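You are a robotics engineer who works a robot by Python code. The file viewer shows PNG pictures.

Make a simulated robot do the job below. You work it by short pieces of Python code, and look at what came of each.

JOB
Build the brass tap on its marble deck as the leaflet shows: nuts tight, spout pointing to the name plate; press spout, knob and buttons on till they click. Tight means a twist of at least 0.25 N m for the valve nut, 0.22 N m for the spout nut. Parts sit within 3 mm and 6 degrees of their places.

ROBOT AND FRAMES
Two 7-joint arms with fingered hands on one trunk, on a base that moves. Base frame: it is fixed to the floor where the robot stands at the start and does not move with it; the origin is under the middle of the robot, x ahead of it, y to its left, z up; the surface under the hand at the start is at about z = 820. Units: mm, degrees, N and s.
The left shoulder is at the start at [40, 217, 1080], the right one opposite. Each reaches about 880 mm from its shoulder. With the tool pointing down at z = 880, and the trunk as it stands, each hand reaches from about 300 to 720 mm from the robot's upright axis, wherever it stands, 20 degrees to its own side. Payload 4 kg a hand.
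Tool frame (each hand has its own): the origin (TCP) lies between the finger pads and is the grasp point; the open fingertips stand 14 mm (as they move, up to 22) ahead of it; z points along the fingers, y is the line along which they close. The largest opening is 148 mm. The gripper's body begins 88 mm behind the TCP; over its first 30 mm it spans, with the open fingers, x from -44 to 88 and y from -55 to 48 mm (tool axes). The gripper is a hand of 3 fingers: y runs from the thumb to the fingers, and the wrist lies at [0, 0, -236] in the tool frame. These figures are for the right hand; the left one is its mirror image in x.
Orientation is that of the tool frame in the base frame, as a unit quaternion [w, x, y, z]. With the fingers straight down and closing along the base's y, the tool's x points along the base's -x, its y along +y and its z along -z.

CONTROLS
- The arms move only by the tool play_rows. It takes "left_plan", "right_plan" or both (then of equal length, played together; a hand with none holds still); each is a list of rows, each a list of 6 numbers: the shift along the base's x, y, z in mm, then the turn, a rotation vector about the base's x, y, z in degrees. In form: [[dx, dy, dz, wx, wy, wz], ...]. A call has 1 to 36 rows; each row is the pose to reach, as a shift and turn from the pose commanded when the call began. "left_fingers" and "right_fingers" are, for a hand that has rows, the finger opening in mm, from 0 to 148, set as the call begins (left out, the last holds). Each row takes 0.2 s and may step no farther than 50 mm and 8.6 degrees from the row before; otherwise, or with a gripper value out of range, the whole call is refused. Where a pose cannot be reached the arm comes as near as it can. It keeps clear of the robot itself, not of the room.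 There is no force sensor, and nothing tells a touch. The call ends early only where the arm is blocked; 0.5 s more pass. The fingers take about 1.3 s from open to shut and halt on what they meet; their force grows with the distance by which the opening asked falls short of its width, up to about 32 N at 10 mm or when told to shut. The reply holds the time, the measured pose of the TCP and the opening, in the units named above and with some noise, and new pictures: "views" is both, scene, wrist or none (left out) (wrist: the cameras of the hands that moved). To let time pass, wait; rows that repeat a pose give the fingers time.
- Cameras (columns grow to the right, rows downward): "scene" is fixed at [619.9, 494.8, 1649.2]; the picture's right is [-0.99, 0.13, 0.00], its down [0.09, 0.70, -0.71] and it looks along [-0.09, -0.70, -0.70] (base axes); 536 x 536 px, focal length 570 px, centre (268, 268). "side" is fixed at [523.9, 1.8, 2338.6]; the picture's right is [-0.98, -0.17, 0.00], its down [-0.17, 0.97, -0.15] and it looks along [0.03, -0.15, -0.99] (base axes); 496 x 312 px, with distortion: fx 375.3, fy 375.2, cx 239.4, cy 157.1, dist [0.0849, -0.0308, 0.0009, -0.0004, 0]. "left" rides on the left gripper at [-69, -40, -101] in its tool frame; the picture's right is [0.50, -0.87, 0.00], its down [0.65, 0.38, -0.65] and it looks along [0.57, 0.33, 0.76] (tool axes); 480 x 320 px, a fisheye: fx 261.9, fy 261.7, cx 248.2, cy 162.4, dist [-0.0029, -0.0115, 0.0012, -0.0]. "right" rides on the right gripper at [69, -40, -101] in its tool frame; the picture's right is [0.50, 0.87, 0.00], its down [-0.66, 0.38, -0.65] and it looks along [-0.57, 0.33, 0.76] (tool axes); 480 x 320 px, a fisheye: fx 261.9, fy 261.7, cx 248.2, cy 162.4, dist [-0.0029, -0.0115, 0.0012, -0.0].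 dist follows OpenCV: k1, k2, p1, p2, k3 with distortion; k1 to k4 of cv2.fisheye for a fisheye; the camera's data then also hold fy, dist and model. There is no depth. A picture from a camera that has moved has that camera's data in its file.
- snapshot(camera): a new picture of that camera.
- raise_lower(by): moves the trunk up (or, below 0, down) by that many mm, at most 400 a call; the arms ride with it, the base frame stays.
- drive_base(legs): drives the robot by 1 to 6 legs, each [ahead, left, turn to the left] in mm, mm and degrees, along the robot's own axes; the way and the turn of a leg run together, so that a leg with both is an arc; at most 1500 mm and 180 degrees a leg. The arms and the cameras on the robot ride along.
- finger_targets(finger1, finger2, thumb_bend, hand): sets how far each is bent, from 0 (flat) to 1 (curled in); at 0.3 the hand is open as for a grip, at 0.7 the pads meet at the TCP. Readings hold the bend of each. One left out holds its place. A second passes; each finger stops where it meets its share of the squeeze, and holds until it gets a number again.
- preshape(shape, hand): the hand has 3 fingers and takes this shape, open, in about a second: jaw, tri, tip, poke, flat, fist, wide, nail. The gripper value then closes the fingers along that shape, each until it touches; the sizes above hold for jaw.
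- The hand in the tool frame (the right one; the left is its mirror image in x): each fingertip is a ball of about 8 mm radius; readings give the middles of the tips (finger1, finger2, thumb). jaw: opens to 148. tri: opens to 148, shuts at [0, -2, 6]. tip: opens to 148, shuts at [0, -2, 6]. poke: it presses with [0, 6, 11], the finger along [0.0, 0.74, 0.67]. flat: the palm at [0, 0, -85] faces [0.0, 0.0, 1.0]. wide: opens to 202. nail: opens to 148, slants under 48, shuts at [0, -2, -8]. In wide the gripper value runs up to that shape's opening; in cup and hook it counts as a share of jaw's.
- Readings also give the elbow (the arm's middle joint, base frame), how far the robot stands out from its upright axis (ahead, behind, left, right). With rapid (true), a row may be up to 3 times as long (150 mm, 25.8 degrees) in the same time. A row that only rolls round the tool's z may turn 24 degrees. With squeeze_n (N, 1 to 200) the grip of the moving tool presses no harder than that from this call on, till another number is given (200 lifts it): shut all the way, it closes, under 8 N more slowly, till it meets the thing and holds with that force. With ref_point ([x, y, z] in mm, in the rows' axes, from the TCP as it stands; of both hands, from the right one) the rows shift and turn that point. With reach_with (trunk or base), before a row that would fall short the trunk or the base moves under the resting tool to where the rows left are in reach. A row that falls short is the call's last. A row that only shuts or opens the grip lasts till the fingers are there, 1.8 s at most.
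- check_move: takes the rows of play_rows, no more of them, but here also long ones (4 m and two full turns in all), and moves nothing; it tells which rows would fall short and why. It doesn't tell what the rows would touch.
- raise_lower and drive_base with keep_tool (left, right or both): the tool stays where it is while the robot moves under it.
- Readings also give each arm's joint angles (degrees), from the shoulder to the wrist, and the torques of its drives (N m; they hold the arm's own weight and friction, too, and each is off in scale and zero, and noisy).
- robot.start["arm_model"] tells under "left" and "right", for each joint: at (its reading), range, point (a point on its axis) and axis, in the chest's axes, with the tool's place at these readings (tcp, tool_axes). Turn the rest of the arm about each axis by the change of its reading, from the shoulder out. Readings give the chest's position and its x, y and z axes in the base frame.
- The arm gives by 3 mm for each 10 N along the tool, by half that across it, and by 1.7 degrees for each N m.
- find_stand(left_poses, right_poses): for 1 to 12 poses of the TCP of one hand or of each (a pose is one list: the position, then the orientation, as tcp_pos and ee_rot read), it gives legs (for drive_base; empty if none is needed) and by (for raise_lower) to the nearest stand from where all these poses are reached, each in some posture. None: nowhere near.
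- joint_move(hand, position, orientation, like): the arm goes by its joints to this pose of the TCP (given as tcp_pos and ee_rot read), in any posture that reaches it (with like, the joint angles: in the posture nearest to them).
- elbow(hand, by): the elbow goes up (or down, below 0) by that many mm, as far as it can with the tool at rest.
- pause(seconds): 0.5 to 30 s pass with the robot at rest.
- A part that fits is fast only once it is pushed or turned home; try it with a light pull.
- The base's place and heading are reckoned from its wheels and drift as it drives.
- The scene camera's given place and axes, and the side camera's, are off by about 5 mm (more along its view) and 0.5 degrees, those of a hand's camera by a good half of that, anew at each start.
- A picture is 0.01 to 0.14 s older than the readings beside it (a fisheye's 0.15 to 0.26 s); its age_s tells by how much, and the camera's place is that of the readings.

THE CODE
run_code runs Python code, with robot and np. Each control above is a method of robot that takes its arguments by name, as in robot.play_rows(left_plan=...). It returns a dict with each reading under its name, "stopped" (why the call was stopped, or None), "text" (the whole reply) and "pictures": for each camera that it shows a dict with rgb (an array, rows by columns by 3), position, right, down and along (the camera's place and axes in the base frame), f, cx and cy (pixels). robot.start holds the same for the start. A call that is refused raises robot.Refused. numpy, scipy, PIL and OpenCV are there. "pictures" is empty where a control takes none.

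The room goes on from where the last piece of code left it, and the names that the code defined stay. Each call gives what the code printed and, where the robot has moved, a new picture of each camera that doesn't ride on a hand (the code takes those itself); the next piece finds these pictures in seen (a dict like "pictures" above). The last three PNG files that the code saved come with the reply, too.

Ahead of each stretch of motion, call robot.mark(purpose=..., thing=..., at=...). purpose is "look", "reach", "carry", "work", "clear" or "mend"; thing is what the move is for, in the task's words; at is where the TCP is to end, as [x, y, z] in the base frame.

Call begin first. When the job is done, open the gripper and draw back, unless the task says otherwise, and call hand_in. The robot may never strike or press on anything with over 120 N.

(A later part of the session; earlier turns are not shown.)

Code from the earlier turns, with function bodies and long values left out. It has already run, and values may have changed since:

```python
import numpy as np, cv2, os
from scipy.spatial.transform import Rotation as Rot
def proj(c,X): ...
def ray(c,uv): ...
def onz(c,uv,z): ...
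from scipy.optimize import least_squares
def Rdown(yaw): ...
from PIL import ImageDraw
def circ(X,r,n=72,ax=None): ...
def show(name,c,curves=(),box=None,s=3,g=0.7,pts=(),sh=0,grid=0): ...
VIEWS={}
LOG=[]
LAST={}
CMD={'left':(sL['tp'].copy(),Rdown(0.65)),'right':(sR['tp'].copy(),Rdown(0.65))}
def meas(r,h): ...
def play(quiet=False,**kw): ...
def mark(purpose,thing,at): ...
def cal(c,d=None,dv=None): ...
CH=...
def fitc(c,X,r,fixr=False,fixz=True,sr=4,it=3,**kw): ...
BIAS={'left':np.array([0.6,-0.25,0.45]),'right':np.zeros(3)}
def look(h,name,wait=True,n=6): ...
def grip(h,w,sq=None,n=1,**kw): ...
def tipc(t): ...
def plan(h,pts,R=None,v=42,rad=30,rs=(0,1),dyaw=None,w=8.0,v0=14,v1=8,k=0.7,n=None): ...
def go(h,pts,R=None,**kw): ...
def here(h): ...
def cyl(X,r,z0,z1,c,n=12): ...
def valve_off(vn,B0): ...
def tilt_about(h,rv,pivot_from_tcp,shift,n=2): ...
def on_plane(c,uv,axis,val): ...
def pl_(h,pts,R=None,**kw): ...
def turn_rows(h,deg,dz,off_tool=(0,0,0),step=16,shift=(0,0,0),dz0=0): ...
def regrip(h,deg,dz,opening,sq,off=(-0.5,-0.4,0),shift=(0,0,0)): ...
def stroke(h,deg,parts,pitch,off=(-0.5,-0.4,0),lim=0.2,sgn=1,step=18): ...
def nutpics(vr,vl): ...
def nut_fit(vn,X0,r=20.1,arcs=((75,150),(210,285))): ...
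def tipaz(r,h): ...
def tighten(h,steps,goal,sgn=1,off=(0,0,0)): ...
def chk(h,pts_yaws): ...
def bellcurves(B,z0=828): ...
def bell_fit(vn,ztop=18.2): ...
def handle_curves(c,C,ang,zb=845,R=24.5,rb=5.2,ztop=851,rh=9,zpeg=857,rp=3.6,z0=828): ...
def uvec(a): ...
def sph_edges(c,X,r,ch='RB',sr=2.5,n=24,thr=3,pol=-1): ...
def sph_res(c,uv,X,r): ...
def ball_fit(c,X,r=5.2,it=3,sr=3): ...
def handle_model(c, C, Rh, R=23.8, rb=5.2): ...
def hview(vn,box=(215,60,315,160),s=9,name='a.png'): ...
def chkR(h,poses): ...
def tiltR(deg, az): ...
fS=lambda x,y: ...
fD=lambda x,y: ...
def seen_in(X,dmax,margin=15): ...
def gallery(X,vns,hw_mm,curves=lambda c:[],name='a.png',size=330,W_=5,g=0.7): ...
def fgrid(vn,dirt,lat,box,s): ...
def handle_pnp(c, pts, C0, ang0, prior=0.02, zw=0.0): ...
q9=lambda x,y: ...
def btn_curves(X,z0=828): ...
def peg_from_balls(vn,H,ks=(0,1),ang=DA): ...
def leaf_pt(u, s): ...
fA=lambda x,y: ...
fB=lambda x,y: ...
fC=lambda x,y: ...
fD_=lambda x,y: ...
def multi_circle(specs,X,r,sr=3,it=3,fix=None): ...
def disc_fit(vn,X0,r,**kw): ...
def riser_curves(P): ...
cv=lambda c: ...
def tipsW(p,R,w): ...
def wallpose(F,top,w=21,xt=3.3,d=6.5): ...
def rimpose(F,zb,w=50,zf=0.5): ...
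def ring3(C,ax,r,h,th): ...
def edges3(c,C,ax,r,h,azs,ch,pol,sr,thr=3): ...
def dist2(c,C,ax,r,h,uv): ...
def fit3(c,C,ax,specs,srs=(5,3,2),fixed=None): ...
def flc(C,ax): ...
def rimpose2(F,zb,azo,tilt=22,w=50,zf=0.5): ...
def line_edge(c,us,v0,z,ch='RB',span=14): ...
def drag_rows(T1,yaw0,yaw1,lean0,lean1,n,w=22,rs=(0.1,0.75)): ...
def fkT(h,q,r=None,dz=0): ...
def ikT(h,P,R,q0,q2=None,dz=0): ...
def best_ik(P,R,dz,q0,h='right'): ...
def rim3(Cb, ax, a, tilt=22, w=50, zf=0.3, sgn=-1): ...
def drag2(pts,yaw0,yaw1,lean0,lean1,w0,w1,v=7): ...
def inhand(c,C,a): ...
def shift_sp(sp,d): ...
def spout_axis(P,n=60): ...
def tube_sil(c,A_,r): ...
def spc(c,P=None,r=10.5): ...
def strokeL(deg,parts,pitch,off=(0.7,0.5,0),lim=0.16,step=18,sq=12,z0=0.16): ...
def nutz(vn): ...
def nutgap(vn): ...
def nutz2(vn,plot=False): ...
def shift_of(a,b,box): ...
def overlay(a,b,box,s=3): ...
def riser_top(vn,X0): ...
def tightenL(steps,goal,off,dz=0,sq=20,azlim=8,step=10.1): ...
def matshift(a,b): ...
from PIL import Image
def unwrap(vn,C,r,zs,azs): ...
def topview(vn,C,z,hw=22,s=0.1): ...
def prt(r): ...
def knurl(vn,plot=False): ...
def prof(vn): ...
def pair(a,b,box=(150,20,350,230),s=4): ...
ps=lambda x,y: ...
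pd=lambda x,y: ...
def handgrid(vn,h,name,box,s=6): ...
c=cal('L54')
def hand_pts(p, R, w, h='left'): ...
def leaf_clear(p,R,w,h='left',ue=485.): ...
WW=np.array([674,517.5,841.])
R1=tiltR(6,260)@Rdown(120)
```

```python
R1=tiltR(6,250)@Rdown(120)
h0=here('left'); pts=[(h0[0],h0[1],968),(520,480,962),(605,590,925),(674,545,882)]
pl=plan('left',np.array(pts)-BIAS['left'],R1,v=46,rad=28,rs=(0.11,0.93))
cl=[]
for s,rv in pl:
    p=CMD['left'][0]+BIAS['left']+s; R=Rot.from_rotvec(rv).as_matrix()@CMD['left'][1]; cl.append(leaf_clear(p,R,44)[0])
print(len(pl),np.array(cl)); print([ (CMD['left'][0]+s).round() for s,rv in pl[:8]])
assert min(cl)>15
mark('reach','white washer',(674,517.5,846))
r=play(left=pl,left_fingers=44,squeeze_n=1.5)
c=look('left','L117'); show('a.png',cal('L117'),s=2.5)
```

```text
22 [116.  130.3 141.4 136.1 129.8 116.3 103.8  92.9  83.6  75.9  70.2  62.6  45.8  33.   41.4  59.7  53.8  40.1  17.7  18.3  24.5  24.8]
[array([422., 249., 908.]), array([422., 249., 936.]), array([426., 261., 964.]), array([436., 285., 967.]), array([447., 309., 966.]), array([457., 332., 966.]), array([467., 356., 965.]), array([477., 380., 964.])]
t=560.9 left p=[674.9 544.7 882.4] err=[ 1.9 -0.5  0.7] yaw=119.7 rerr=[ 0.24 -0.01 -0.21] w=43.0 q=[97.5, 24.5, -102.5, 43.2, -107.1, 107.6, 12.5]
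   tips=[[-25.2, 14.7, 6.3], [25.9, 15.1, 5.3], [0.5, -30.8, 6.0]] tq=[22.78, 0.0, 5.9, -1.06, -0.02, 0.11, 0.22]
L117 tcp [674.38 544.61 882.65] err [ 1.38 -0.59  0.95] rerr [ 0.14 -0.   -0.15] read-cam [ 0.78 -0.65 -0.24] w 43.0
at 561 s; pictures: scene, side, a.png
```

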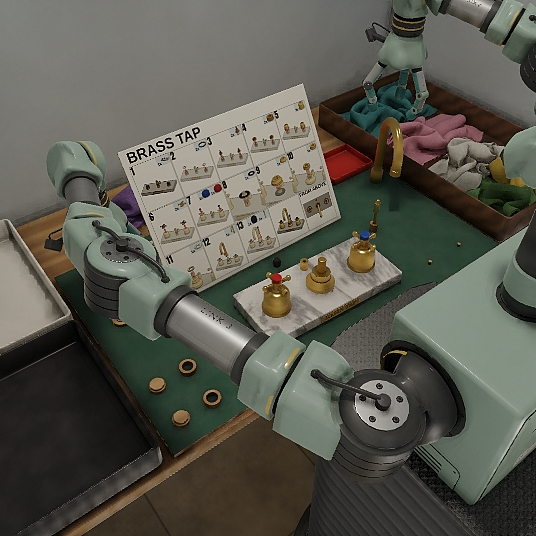

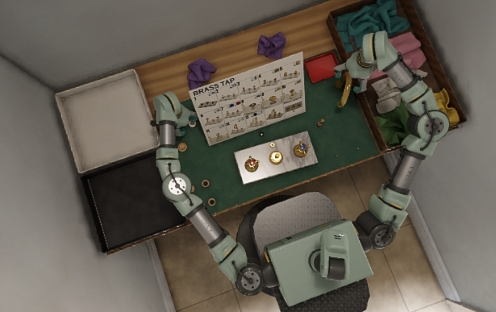

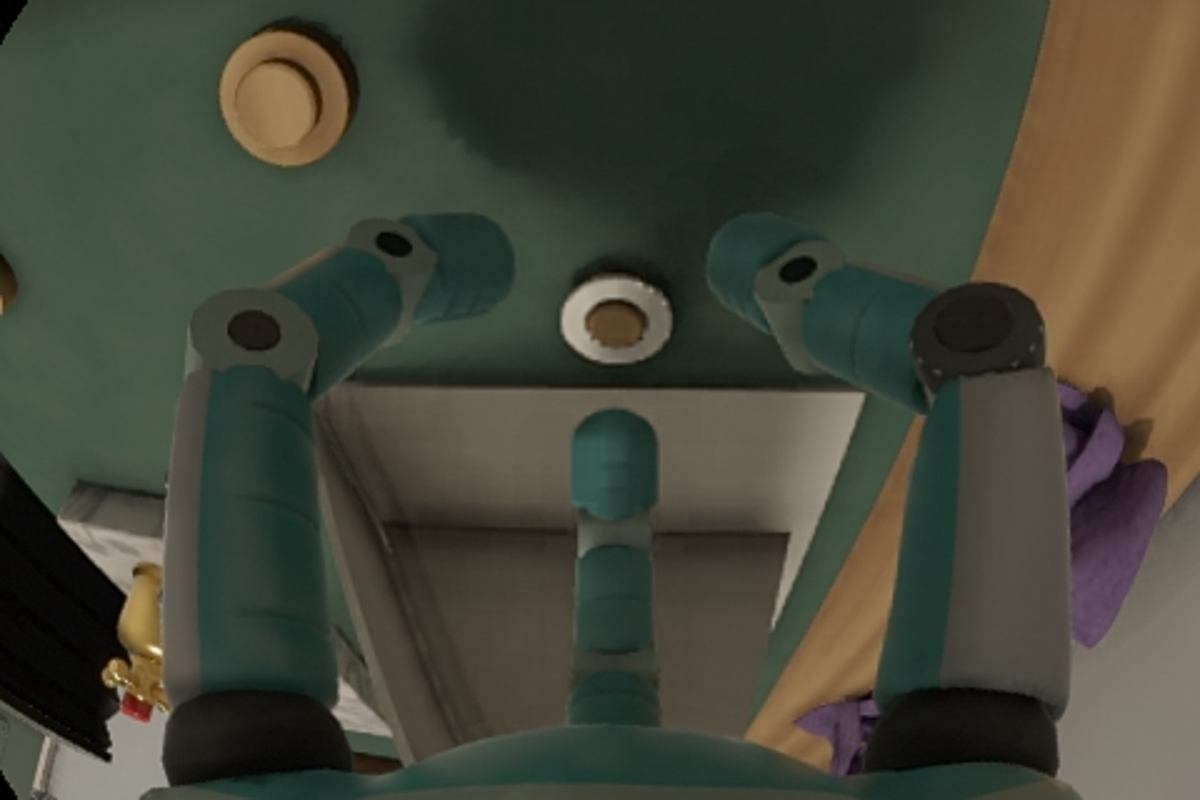

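```python
c=cal('L117')
print('edge',[onz(c,(x/2.5,y/2.5),832.5).round(1) for x,y in [(400,385),(610,388),(863,393)]])
for z in (839,840,841,842,843):
    X,r,uv,e=fitc(c,[675,518,z],15,ch='R',pol=-1,sr=5,thr=10,n=96); Xi,ri,uvi,ei=fitc(c,X,8,ch='B' if 'B' in CH else (0,0,1),pol=1,sr=3,thr=8,n=64)
    o=[fitc(cal(vn),[676.3,521+(z-840),z],r,ch='R',pol=-1,sr=4,thr=12,n=120,fixr=True) for vn in ['L54','L59']]
    print(z,X.round(2),round(r,2),len(uv),round(e,2),'inner',Xi.round(1),round(ri,2),[(a[0][:2].round(1),len(a[2]),round(a[3],2)) for a in o])
X,r,uv,e=fitc(c,[675,518,841.],15,ch='R',pol=-1,sr=5,thr=10,n=96)
a=show(None,c,curves=[circ(X,r)],box=(210,92,284,156),s=12,sh=0.5,g=0.5); b=show(None,c,box=(80,0,154,74),s=12,sh=0.5,g=0.5)
im=Image.new('RGB',(1776,888)); im.paste(a,(0,0)); im.paste(b,(888,0)); im.save('a.png')
for i,r_ in enumerate(LOG):
    if 'left_width' in r_ and 140<i<160: print(i,r_['time'],meas(r_,'left')[0].round(1),r_['left_width'],meas(r_,'right')[0].round(1),r_['right_width'])
```

```text
edge [array([601.5, 485. , 832.5]), array([671. , 485. , 832.5]), array([753.5, 485.1, 832.5])]
839 [673.67 516.58 839.  ] 15.17 95 0.23 inner [673.7 516.2 839. ] 8.82 [(array([676.1, 520.9]), 35, 0.16), (array([677. , 519.9]), 53, 0.17)]
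840 [673.72 517.39 840.  ] 15.06 95 0.23 inner [673.7 517.  840. ] 8.75 [(array([675.9, 521.7]), 35, 0.15), (array([676.8, 521. ]), 53, 0.17)]
841 [673.76 518.21 841.  ] 14.95 95 0.23 inner [673.7 517.8 841. ] 8.69 [(array([675.7, 522.5]), 35, 0.16), (array([676.6, 522.2]), 53, 0.16)]
842 [673.8  519.02 842.  ] 14.84 94 0.22 inner [673.8 518.6 842. ] 8.63 [(array([675.5, 523.3]), 35, 0.16), (array([676.4, 523.4]), 53, 0.16)]
843 [673.84 519.84 843.  ] 14.73 94 0.21 inner [673.8 519.4 843. ] 8.57 [(array([675.4, 524.1]), 35, 0.16), (array([676.2, 524.5]), 53, 0.15)]
141 314.4 [431.6 351.9 940.9] 14.1 [ 397.1 -117.   959.1] 59.3
142 315.1 [430.6 352.6 939.2] 14.6 [ 397.2 -116.8  959. ] 59.3
143 316.8 [430.2 353.9 944.3] 12.8 [ 397.1 -116.9  959. ] 59.3
144 320.6 [529.7 353.2 870.4] 19.1 [ 397.5 -116.7  958.9] 59.3
145 322.3 [527.6 352.7 845.1] 19.0 [ 397.5 -116.7  958.9] 59.3
146 323.7 [527.8 352.3 844.9] 19.2 [ 397.2 -116.7  959. ] 59.3
147 324.6 [528.2 351.1 843.8] 15.3 [ 397.6 -116.7  958.8] 59.3
148 328.0 [421.4 150.2 964.9] 15.2 [ 397.5 -116.7  959. ] 59.3
149 329.8 [420.7 149.3 949.2] 15.1 [ 397.4 -116.8  958.9] 59.3
150 331.5 [420.  147.3 943.5] 15.2 [ 397.5 -116.7  958.9] 59.3
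151 332.8 [420.  147.2 943.8] 14.1 [ 397.4 -116.8  958.9] 59.3
152 334.2 [420.2 148.2 938.6] 14.2 [ 397.7 -116.1  961.8] 59.3
153 336.2 [419.  149.4 945.5] 11.7 [ 398.2 -116.2  961.8] 59.3
154 341.1 [593.2 590.6 870.3] 62.8 [382.   27.9 876.5] 66.8
155 343.4 [594.7 592.9 846.6] 62.8 [383.6  27.3 843.8] 67.1
156 344.9 [594.8 592.5 846.5] 62.8 [384.2  27.3 843.7] 54.4
157 346.2 [594.8 592.5 846.6] 49.7 [385.5  27.8 843.9] 50.4
158 348.1 [594.5 591.6 860.9] 50.8 [385.5  27.9 843.9] 50.6
159 352.8 [425.5 252.2 944.7] 48.8 [385.6  27.3 843.9] 50.6
at 561 s; pictures: a.png
```

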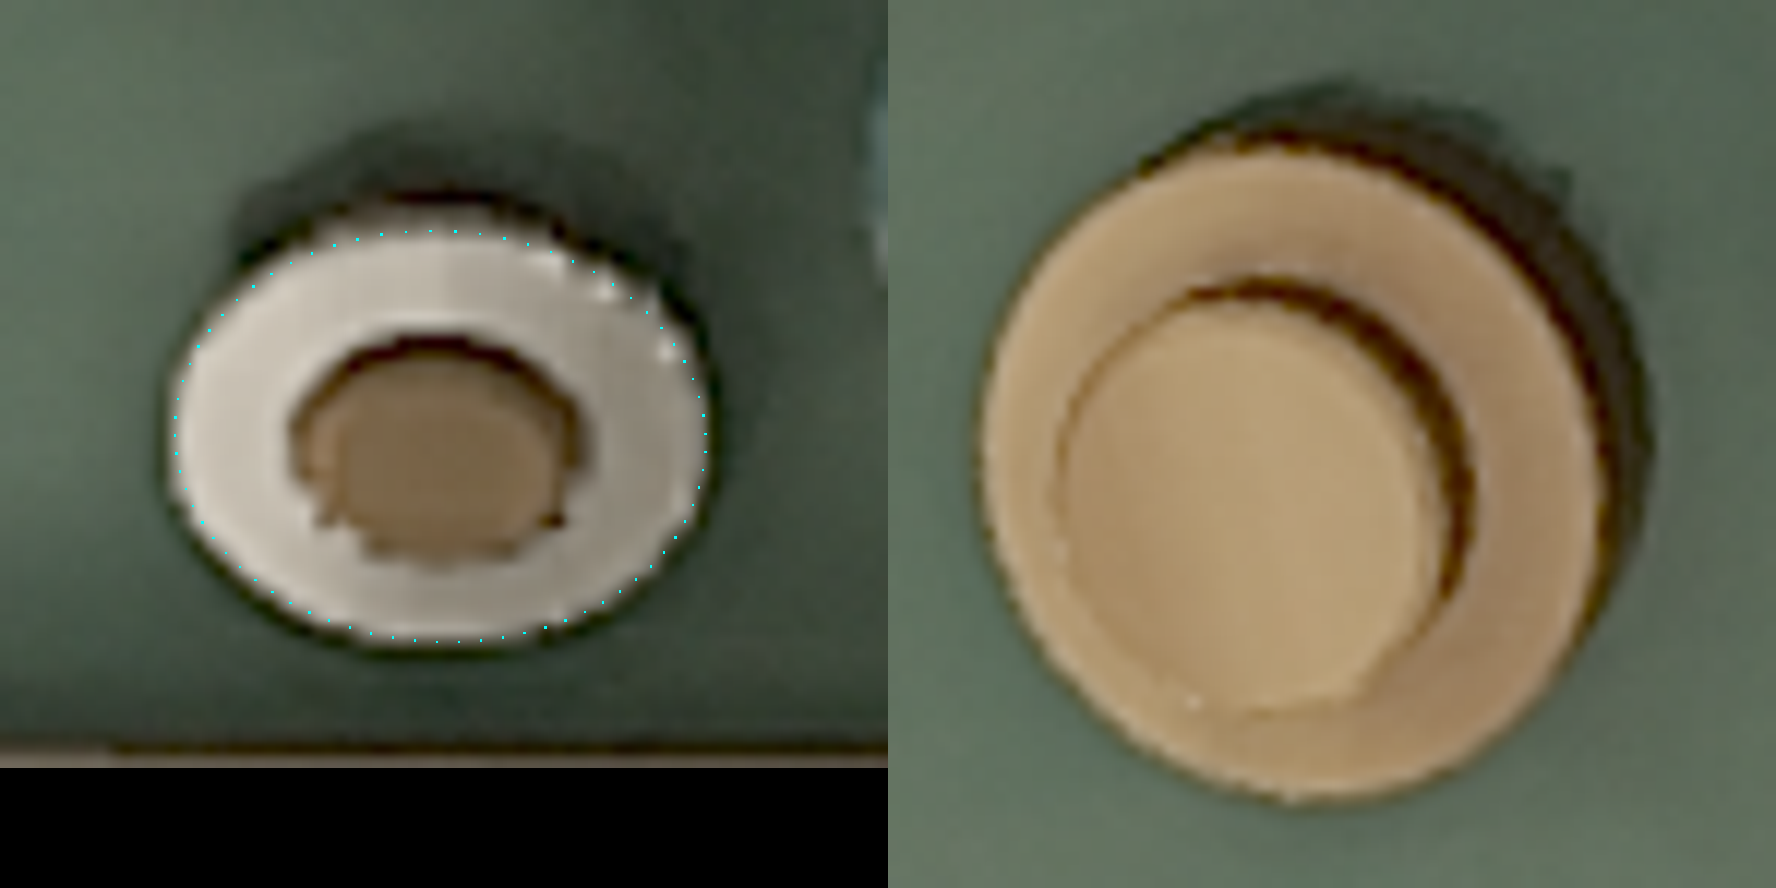

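```python
BIAS['left']=np.array([1.4,-0.6,0.9])
R2=tiltR(4,245)@Rdown(120); WW=np.array([673.75,518.0,840.7])
tc=np.array([WW[0],WW[1],840.0])-R2@[0,0,6.]; print(tc,tipsW(tc,R2,30).round(1),tipsW(tc,R2,44).round(1))
pts=[(tc[0],527,859),tc+[0,0.8,2.5]]
pl=plan('left',np.array(pts)-BIAS['left'],R2,v=16,rad=8,v0=10,v1=5,rs=(0.3,1))
print([leaf_clear(CMD['left'][0]+BIAS['left']+s,Rot.from_rotvec(rv).as_matrix()@CMD['left'][1],44)[0] for s,rv in pl])
mark('reach','white washer',tc)
r=play(left=pl,squeeze_n=1.5)
c=look('left','L118'); c=cal('L118')
for z in (839.5,840.7,842):
    X,r_,uv,e=fitc(c,[673.7,518,z],15,ch='R',pol=-1,sr=5,thr=10,n=96); print(z,X.round(2),round(r_,2),len(uv),round(e,2),(c['tR'].T@(X-c['tp'])).round(2))
show('a.png',c,s=2.5)
```

```text
[673.927 518.379 845.985] [[673.8 495.  841.5]
 [653.8 529.5 839.9]
 [693.6 529.5 838.7]] [[673.8 488.1 841.9]
 [647.8 533.  839.8]
 [699.7 532.9 838.3]]
[np.float64(21.5), np.float64(15.7), np.float64(9.9), np.float64(6.4), np.float64(5.6)]
t=562.7 left p=[673.8 519.2 848.7] err=[ 1.3 -0.6  1.1] yaw=119.8 rerr=[-0.05  0.13 -0.11] w=43.0 q=[94.5, 23.0, -101.9, 46.6, -108.4, 103.3, 19.5]
   tips=[[-25.2, 14.7, 6.3], [25.9, 15.1, 5.3], [0.5, -30.8, 6.0]] tq=[21.9, -0.25, 6.28, -0.92, -0.06, 0.02, 0.19]
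L118 tcp [673.89 518.19 848.12] err [ 1.36 -1.59  0.54] rerr [-0.18  0.12 -0.07] read-cam [-0.18  0.64  0.8 ] w 43.0
839.5 [673.68 516.29 839.5 ] 15.07 84 0.27 [1.19 0.6  8.73]
840.7 [673.74 517.24 840.7 ] 14.9 85 0.28 [0.45 0.15 7.47]
842 [673.81 518.27 842.  ] 14.72 85 0.28 [-0.36 -0.34  6.1 ]
at 563 s; pictures: scene, side, a.png
```

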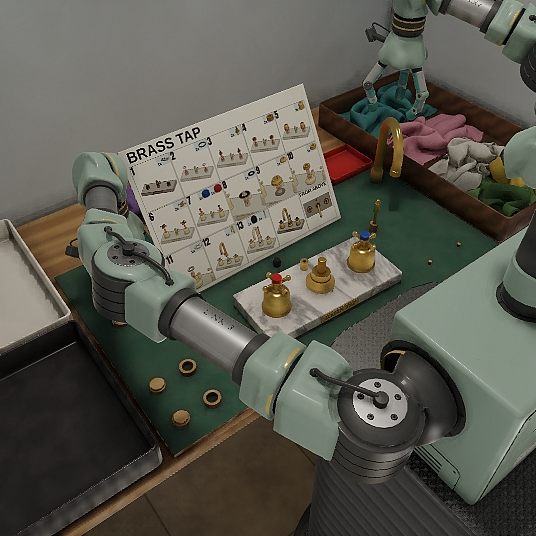

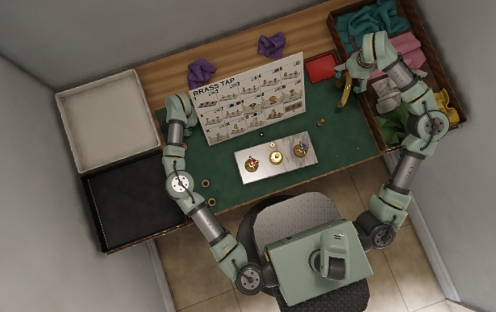

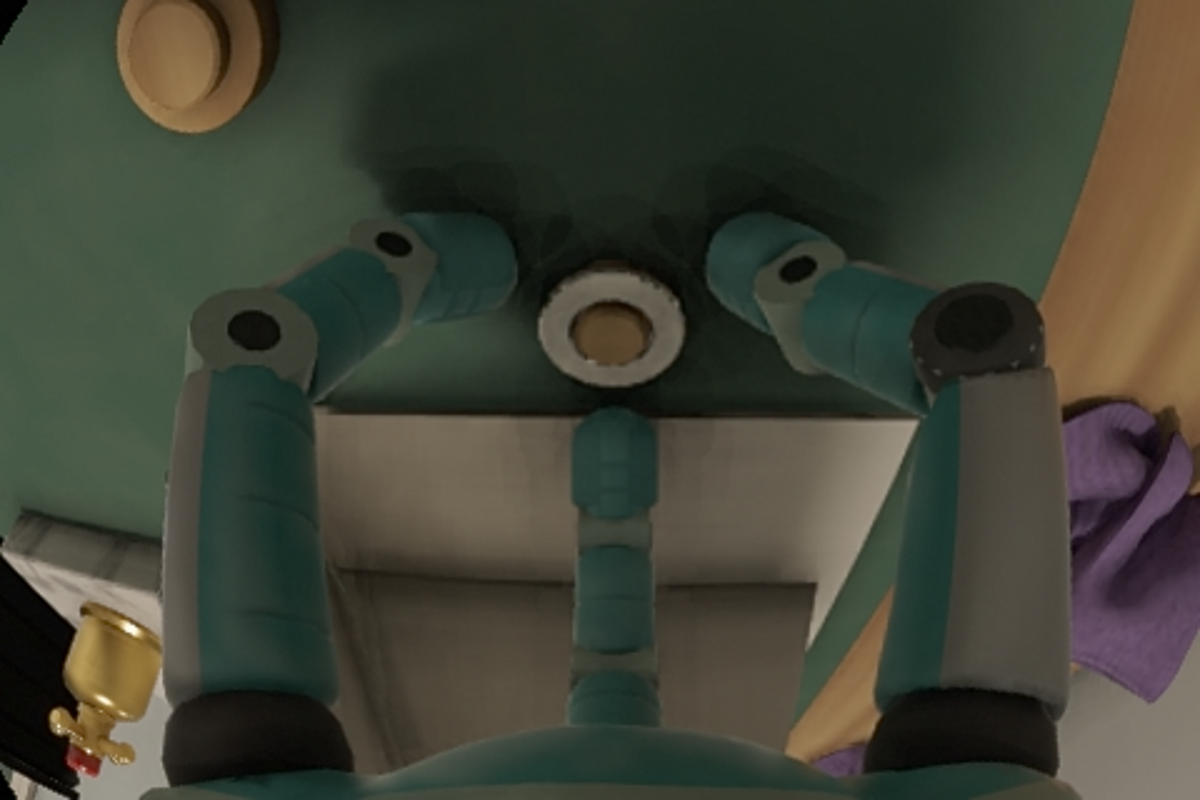

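```python
mark('reach','white washer',(673.9,517.6,845.8))
r=play(left=[(np.array([0,-0.7,-2.5]),np.zeros(3))]*3,left_fingers=26,squeeze_n=1.5)
c=look('left','L119'); c=cal('L119'); prt(LAST['r'])
X,r_,uv,e=fitc(c,[673.7,517.5,840.4],15,ch='R',pol=-1,sr=5,thr=10,n=96,arc=[(-35,35),(90,150),(210,270)]); print(X.round(2),round(r_,2),len(uv),round(e,2),(c['tR'].T@(X-c['tp'])).round(2))
show('a.png',c,box=(170,70,320,200),s=7,sh=0.5,g=0.55)
```

```text
t=564.0 left p=[672.4 519.9 846.7] err=[-0.1  0.8  1.6] yaw=119.8 rerr=[-0.16  0.13 -0.11] w=27.6 q=[94.3, 23.2, -101.7, 47.2, -108.4, 103.0, 20.1]
   tips=[[-19.8, 12.3, 5.9], [20.8, 11.2, 5.7], [-0.6, -22.1, 5.4]] tq=[21.77, -0.29, 5.86, -1.24, 0.02, 0.16, 0.15]
L119 tcp [672.72 518.22 845.68] err [ 0.2  -0.86  0.6 ] rerr [-0.16  0.14 -0.04] read-cam [-0.41  1.83  1.36] w 27.3
564.5 yaw 119.8 lag [-0.16  0.13 -0.11] T -0.07 tq [21.89, -0.16, 5.81, -1.17, 0.07, 0.25, 0.17] err [-0.1  0.7  1.4] az [150.  29. -91.] rho [23.1 22.  21.5] z [4.7 5.5 6.7] w 27.3
[672.   517.88 840.4 ] 14.86 45 0.27 [-0.29  0.47  5.31]
at 565 s; pictures: scene, side, a.png
```

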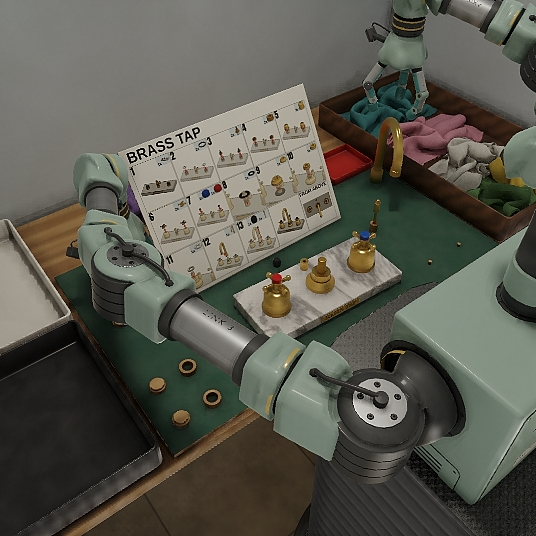

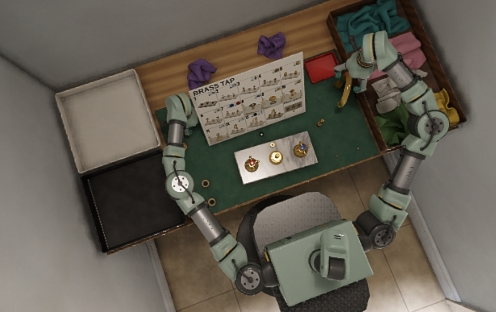

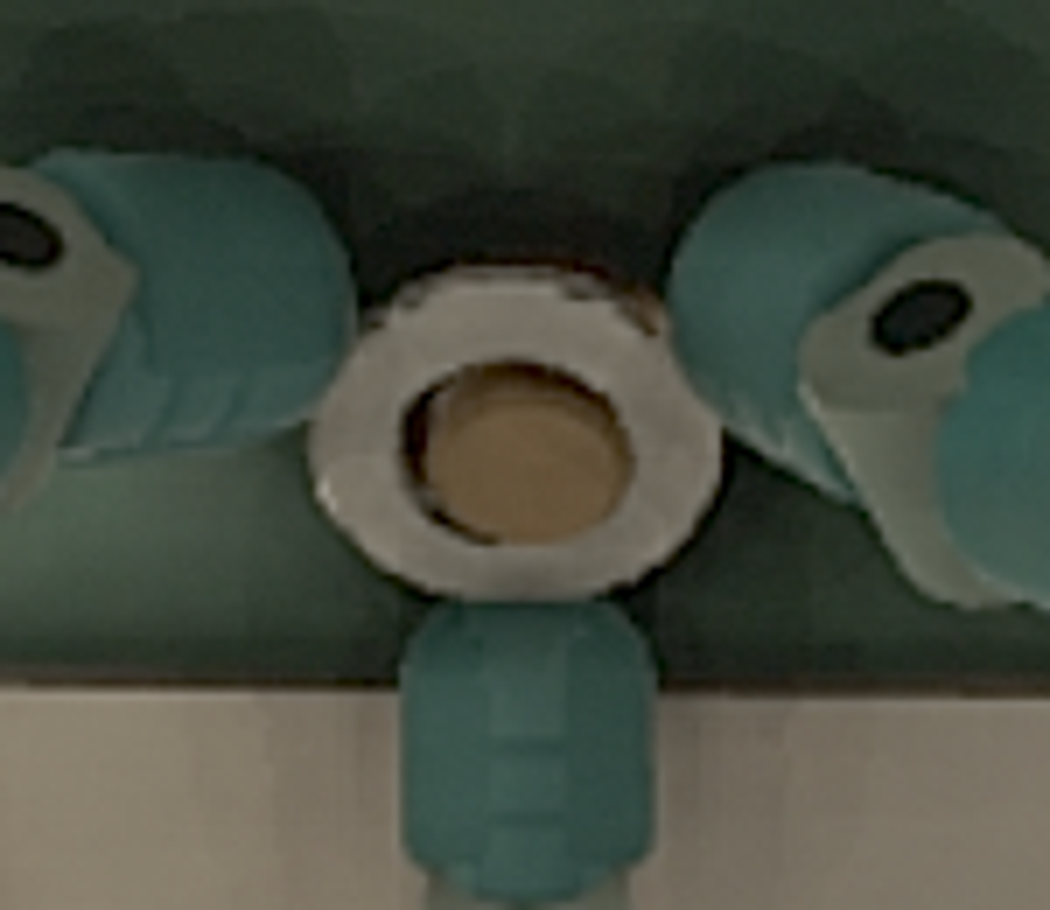

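```python
h0=here('left'); mark('carry','white washer',(423,248,932))
r=go('left',[h0+[0.6,0.3,8.5],h0+[0,16,17]],v=12,rad=3,v0=5,v1=10,squeeze_n=1.5)
c=look('left','L120',n=4); c=cal('L120')
def wfit(c,C0,a0):
    # free 3D circle of radius 15 (outer) and 8.7 (inner) from edge points
    C=np.array(C0,float); a=np.array(a0,float)
    X,r_,uv,e=fitc(c,C,15,ch='R',pol=-1,sr=5,thr=8,n=96,arc=[(-35,35),(88,155),(205,272)])
    def f(p):
        n=np.array([p[3],p[4],1.]); n/=np.linalg.norm(n); d=np.array([ray(c,u) for u in uv]); o=c['position']; P=o+d*(((p[:3]-o)@n)/(d@n))[:,None]
        return np.r_[np.linalg.norm(P-p[:3],axis=1)-14.9,0.3*(p[3]-a[0]),0.3*(p[4]-a[1])]
    s=least_squares(f,np.r_[X,a[0],a[1]],loss='soft_l1',f_scale=0.2); n=np.array([s.x[3],s.x[4],1.]); n/=np.linalg.norm(n)
    print('washer',s.x[:3].round(2),'normal',np.degrees(n[:2]).round(1),'in hand',(c['tR'].T@(s.x[:3]-c['tp'])).round(2),'n hand',np.degrees((c['tR'].T@n)[:2]).round(1),len(uv),np.std(s.fun).round(2))
    return s.x[:3],n
for vn in ['L118','L119','L120']:
    cc=cal(vn); wfit(cc,cc['tp']+cc['tR']@[0,0,5.5 if vn!='L118' else 7.5],[0,0,1])
show('a.png',c,box=(170,70,320,200),s=7,sh=0.5,g=0.55)
```

```text
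t=565.8 left p=[672.2 533.8 862.3] err=[-0.3 -1.3  0.2] yaw=119.8 rerr=[-0.16  0.13 -0.11] w=27.3 q=[96.0, 24.3, -102.5, 46.4, -108.1, 104.9, 17.2]
   tips=[[-20.1, 11.4, 4.7], [19.2, 10.8, 5.5], [-0.5, -21.5, 6.7]] tq=[22.7, 0.21, 5.76, -1.04, -0.1, 0.18, 0.22]
L120 tcp [672.92 534.24 862.82] err [ 0.39 -0.84  0.73] rerr [-0.18  0.11 -0.05] read-cam [-1.3  -1.33 -0.69] w 27.3
washer [673.7  517.13 840.59] normal [ 0.4 -0.1] in hand [0.51 0.24 7.59] n hand [2.7 3.2] 53 0.12
washer [672.13 517.97 840.42] normal [ 0.9 -0. ] in hand [-0.3   0.32  5.29] n hand [2.8 2.7] 47 0.13
washer [671.98 535.45 858.36] normal [1.1 1.7] in hand [-1.7  -0.05  4.39] n hand [1.5 1.6] 50 0.1
at 566 s; pictures: scene, side, a.png
```

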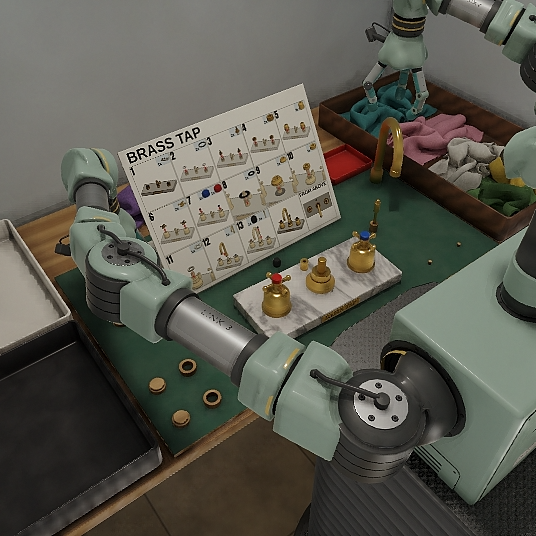

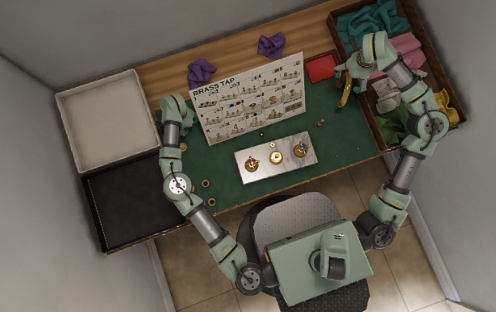

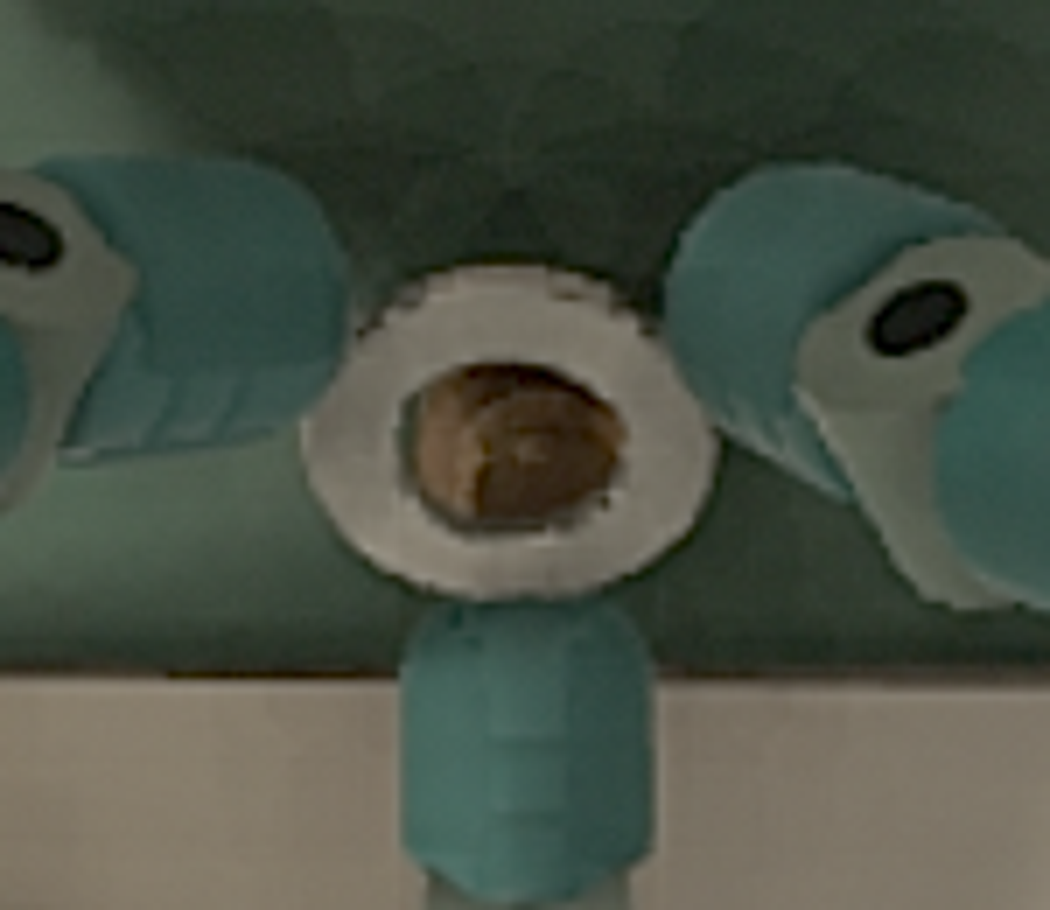

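```python
BIAS['left']=np.array([0.7,-0.8,0.6])
R3=tiltR(1.5,245)@Rdown(120)
pts=[(640,585,890),(545,530,945),(470,385,965),(428,268,962),(422.8,247.8,935)]
pl=plan('left',np.array(pts)-BIAS['left'],R3,v=46,rad=30,rs=(0.2,0.8),v0=14,v1=8)
print(len(pl),[leaf_clear(CMD['left'][0]+BIAS['left']+s,Rot.from_rotvec(rv).as_matrix()@CMD['left'][1],28)[0] for s,rv in pl]); print([(CMD['left'][0]+BIAS['left']+s).round() for s,rv in pl[-7:]])
mark('carry','white washer',pts[-1])
r=play(left=pl,squeeze_n=1.5)
c=look('left','L121',n=4); c=cal('L121')
C,n=wfit(c,c['tp']+c['tR']@[-0.5,0,5.5],[0,0,1])
show('a.png',c,box=(150,40,340,220),s=5.5,sh=0.5,g=0.6,curves=[circ([422.4,248,922.2],6.4)])
```

```text
14 [np.float64(21.2), np.float64(29.6), np.float64(25.7), np.float64(34.8), np.float64(60.8), np.float64(63.1), np.float64(77.5), np.float64(98.0), np.float64(116.1), np.float64(129.3), np.float64(141.6), np.float64(143.8), np.float64(141.2), np.float64(139.1)]
[array([486., 415., 961.]), array([467., 375., 964.]), array([451., 333., 964.]), array([436., 290., 962.]), array([427., 263., 952.]), array([424., 253., 941.]), array([423., 248., 935.])]
t=570.3 left p=[423.8 249.4 934.2] err=[ 1.7  0.8 -0.2] yaw=119.8 rerr=[-0.25  0.05 -0.16] w=26.7 q=[102.3, 10.8, -87.6, 106.5, -111.7, 108.7, 90.5]
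   tips=[[-19.6, 11.5, 6.0], [19.2, 10.8, 5.5], [-0.1, -20.5, 6.6]] tq=[17.75, 1.57, 7.53, -1.64, 0.02, 0.12, 0.15]
L121 tcp [423.8  248.75 935.1 ] err [1.7  0.15 0.7 ] rerr [-0.23  0.02 -0.13] read-cam [ 0.32  0.4  -1.33] w 26.7
washer [423.13 245.2  923.25] normal [ 8.6 47.5] in hand [ 2.53  2.06 11.95] n hand [-36.3 -30.4] 17 0.14
at 571 s; pictures: scene, side, a.png
```

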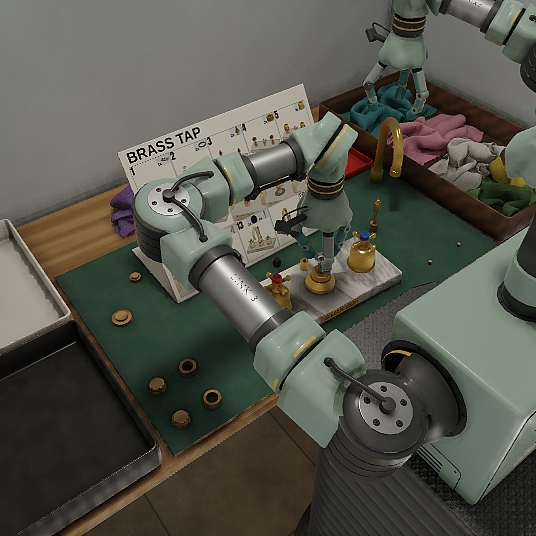

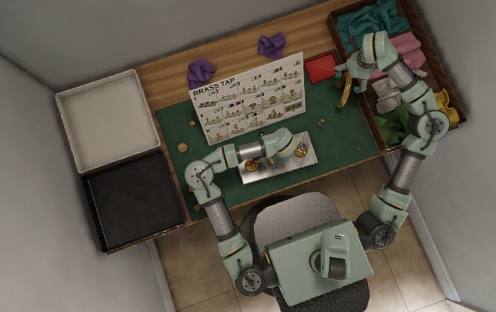

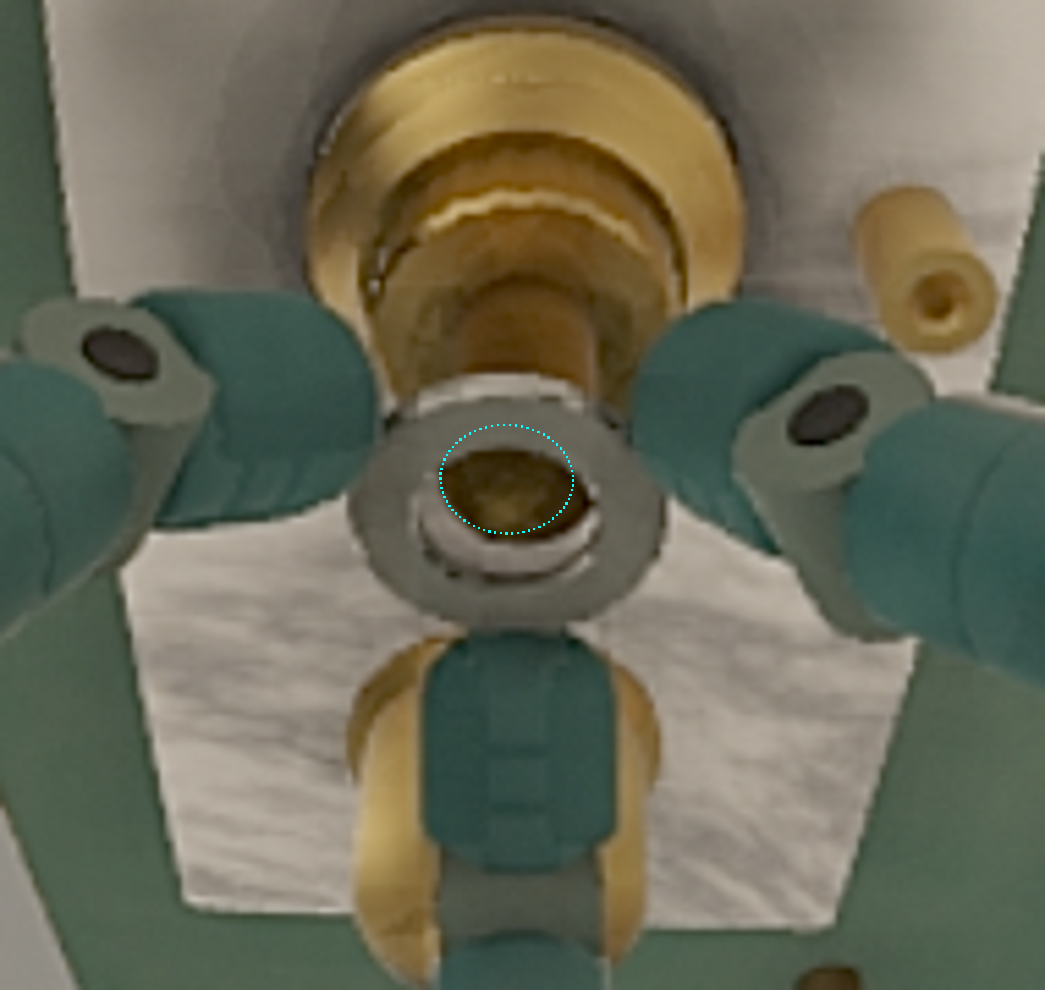

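```python
c=cal('L121')
px=lambda x,y:np.array([150+x/5.5,40+y/5.5])
outer=[px(*p) for p in [(348,505),(360,470),(385,435),(430,408),(500,394),(560,400),(610,425),(655,470),(668,510),(655,560),(625,597),(570,625),(505,631),(440,618),(390,590),(360,550)]]
def fit_ring(c,uv,C0,r,prior=0.05):
    d=np.array([ray(c,u) for u in uv]); o=c['position']
    def f(p):
        n=np.array([p[3],p[4],1.]); n/=np.linalg.norm(n); P=o+d*(((p[:3]-o)@n)/(d@n))[:,None]
        return np.r_[np.linalg.norm(P-p[:3],axis=1)-r,prior*p[3],prior*p[4]]
    s=least_squares(f,np.r_[C0,0,0]); n=np.array([s.x[3],s.x[4],1.]); n/=np.linalg.norm(n); return s.x[:3],n,np.std(s.fun)
C,n,e=fit_ring(c,outer,[423,249,929],14.9); print(C.round(2),np.degrees(n[:2]).round(1),e,(c['tR'].T@(C-c['tp'])).round(2))
Xn,rn,uv,e=fitc(c,[423,248,891.6],17.0,ch='R',pol=-1,sr=3,arc=(-30,30),n=120,fixr=True); print('nut near edge',Xn.round(2),len(uv),e)
print('L116 riser',riser_top('L116',(422,248)),'L114',riser_top('L114',(422,248)))
for vn in ['L106','L114','L116','L121']:
    cc=cal(vn)
    G,rg,uv,e=fitc(cc,[476,245,876.4],8,ch=(1,1,-2),pol=-1,sr=6,arc=(80,280),n=64); F,rf,uvf,ef=fitc(cc,[423,248,862.0],28,ch=(1,0,-1),pol=-1,sr=5,arc=(-70,70),n=96)
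    print(vn,'guide',G.round(1),round(rg,2),len(uv),round(e,2),'flange',F.round(1),round(rf,2),len(uvf),round(ef,2))
th=np.linspace(0,2*np.pi,90)
show('a.png',c,box=(190,40,300,170),s=8,sh=0.5,g=0.6,curves=[ring3(C,n,14.9,0,th)[0],ring3(C,n,8.7,0,th)[0],circ([423.8,248,891.6],17.2),circ([423.8,248,891.6],7.7),circ([423.8,248,922.2],6.4)])
```

```text
[422.67 247.33 927.94] [-0.8 -5.2] 0.08925798000223349 [0.54 1.52 7.2 ]
nut near edge [423.7  248.29 891.6 ] 21 0.24979325167449803
L116 riser (array([421.767, 248.749, 922.2  ]), 21, 0.19) L114 (array([422.587, 246.686, 922.2  ]), 17, 0.18)
L106 guide [474.  245.7 876.4] 7.79 35 0.09 flange [424.9 241.8 862. ] 32.2 20 0.26
L114 guide [475.  244.1 876.4] 8.04 35 0.06 flange [418.8 246.7 862. ] 29.76 30 0.13
L116 guide [474.5 245.7 876.4] 7.98 35 0.09 flange [419.3 251.4 862. ] 29.83 31 0.15
L121 guide [475.6 244.8 876.4] 8.07 35 0.18 flange [423.2 245.5 862. ] 28.94 37 0.14
at 571 s; pictures: a.png
```

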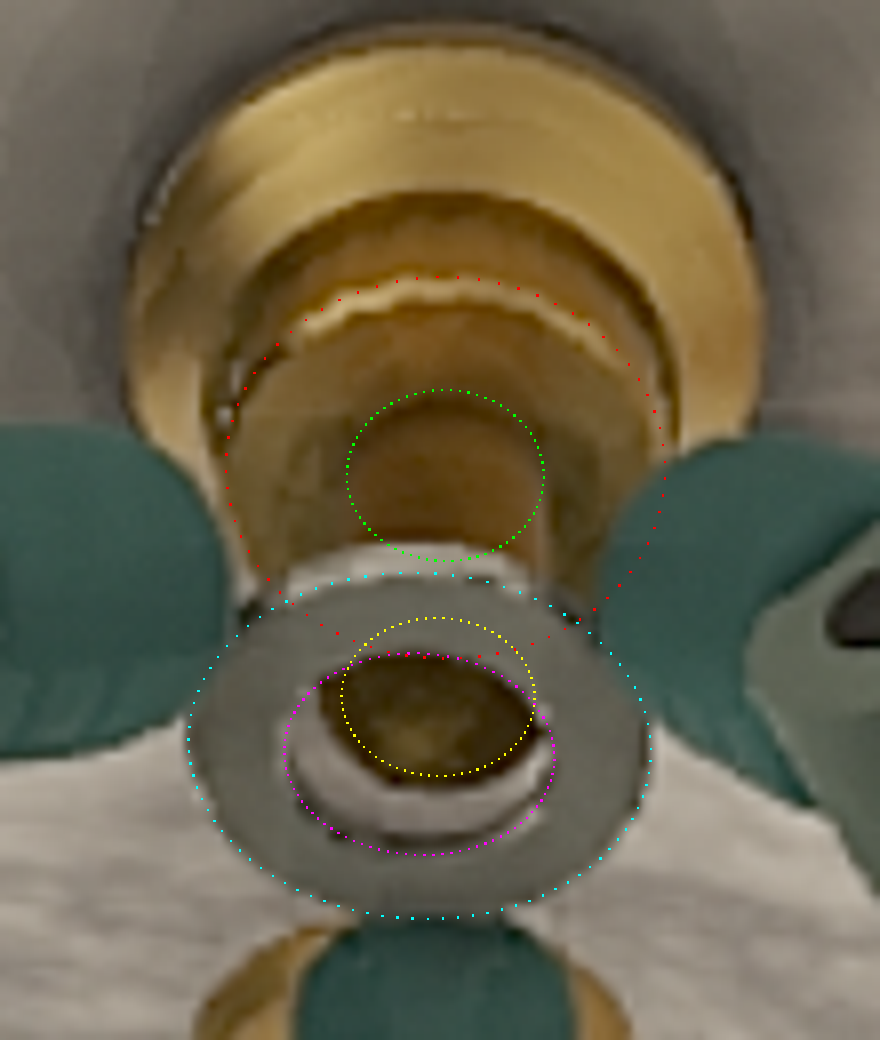

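```python
mark('carry','white washer',(424.7,248.7,904))
pl=[(np.array([1.0,0,-z]),np.zeros(3)) for z in (1.5,4,7,10.5,15,21,27,30.5)]
r=play(left=pl,squeeze_n=1.5)
c=look('left','L122',n=4); c=cal('L122')
show('a.png',c,box=(150,40,340,220),s=5.5,sh=0.5,g=0.6)
```

```text
t=572.9 left p=[424.3 249.1 904.9] err=[1.2 0.5 1. ] yaw=119.8 rerr=[-0.25  0.05 -0.16] w=26.5 q=[99.2, 10.8, -89.5, 107.4, -114.3, 106.4, 92.2]
   tips=[[-19.1, 11.0, 6.0], [17.6, 10.3, 5.8], [-0.1, -20.5, 6.6]] tq=[16.86, 0.95, 8.03, -0.73, -0.04, 0.15, 0.21]
L122 tcp [424.83 247.74 905.38] err [ 1.73 -0.86  1.48] rerr [-0.23  0.02 -0.12] read-cam [-1.15  1.56 -1.13] w 26.5
at 573 s; pictures: scene, side, a.png
```

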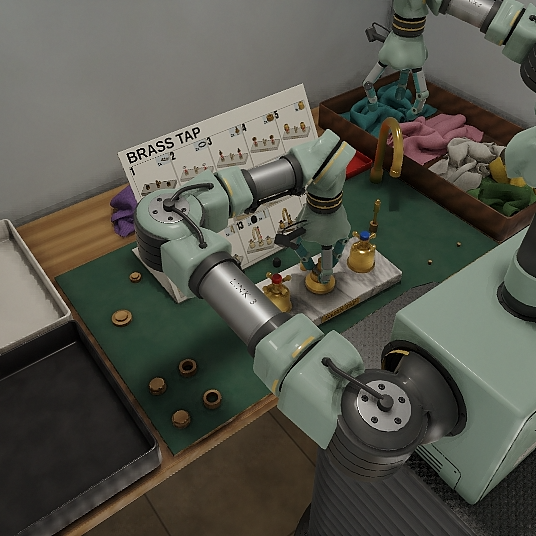

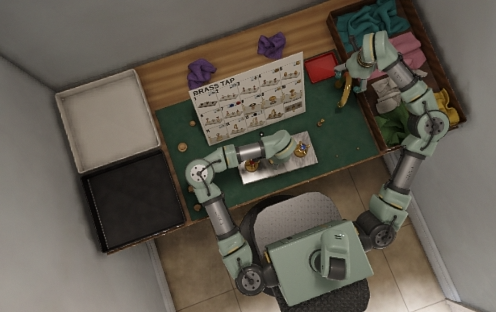

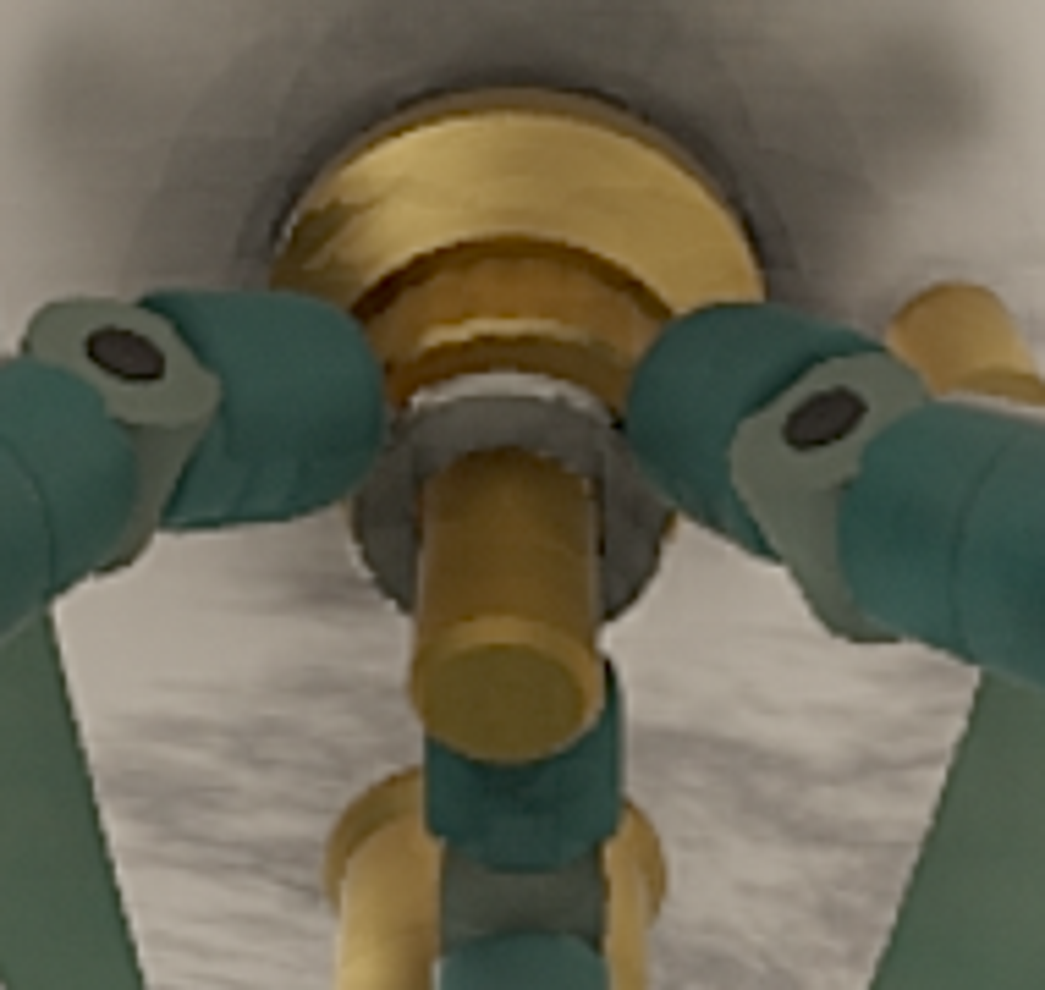

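```python
mark('carry','white washer',here('left')+[0,0,-3])
r=play(left=[(np.array([-0.3,0,-3.0]),np.zeros(3))],squeeze_n=1.5,quiet=True)
mark('clear','white washer',here('left'))
r=grip('left',40,sq=1.5)
c=look('left','L123',n=8); c=cal('L123')
T,n,e=riser_top('L123',(423.5,247.5)); print(T,n,e)
show('a.png',c,box=(170,40,330,200),s=6.5,sh=0.5,g=0.6,curves=[circ([T[0],T[1],894.1],15)])
```

```text
t=575.6 left p=[422.3 248.8 901.8] err=[-0.5  0.2  0.9] yaw=119.8 rerr=[-0.13 -0.18 -0.16] w=40.6 q=[98.9, 10.8, -89.7, 107.7, -114.6, 106.2, 92.5]
   tips=[[-23.7, 14.4, 6.2], [23.8, 14.1, 5.3], [0.6, -28.1, 6.5]] tq=[17.28, 0.17, 7.86, -1.5, -0.09, 0.03, 0.13]
L123 tcp [424.23 247.5  901.95] err [ 1.43 -1.1   1.05] rerr [-0.18 -0.1  -0.09] read-cam [-2.67  0.9  -0.75] w 40.6
[423.622 245.309 922.2  ] 19 0.21
at 576 s; pictures: scene, side, a.png
```

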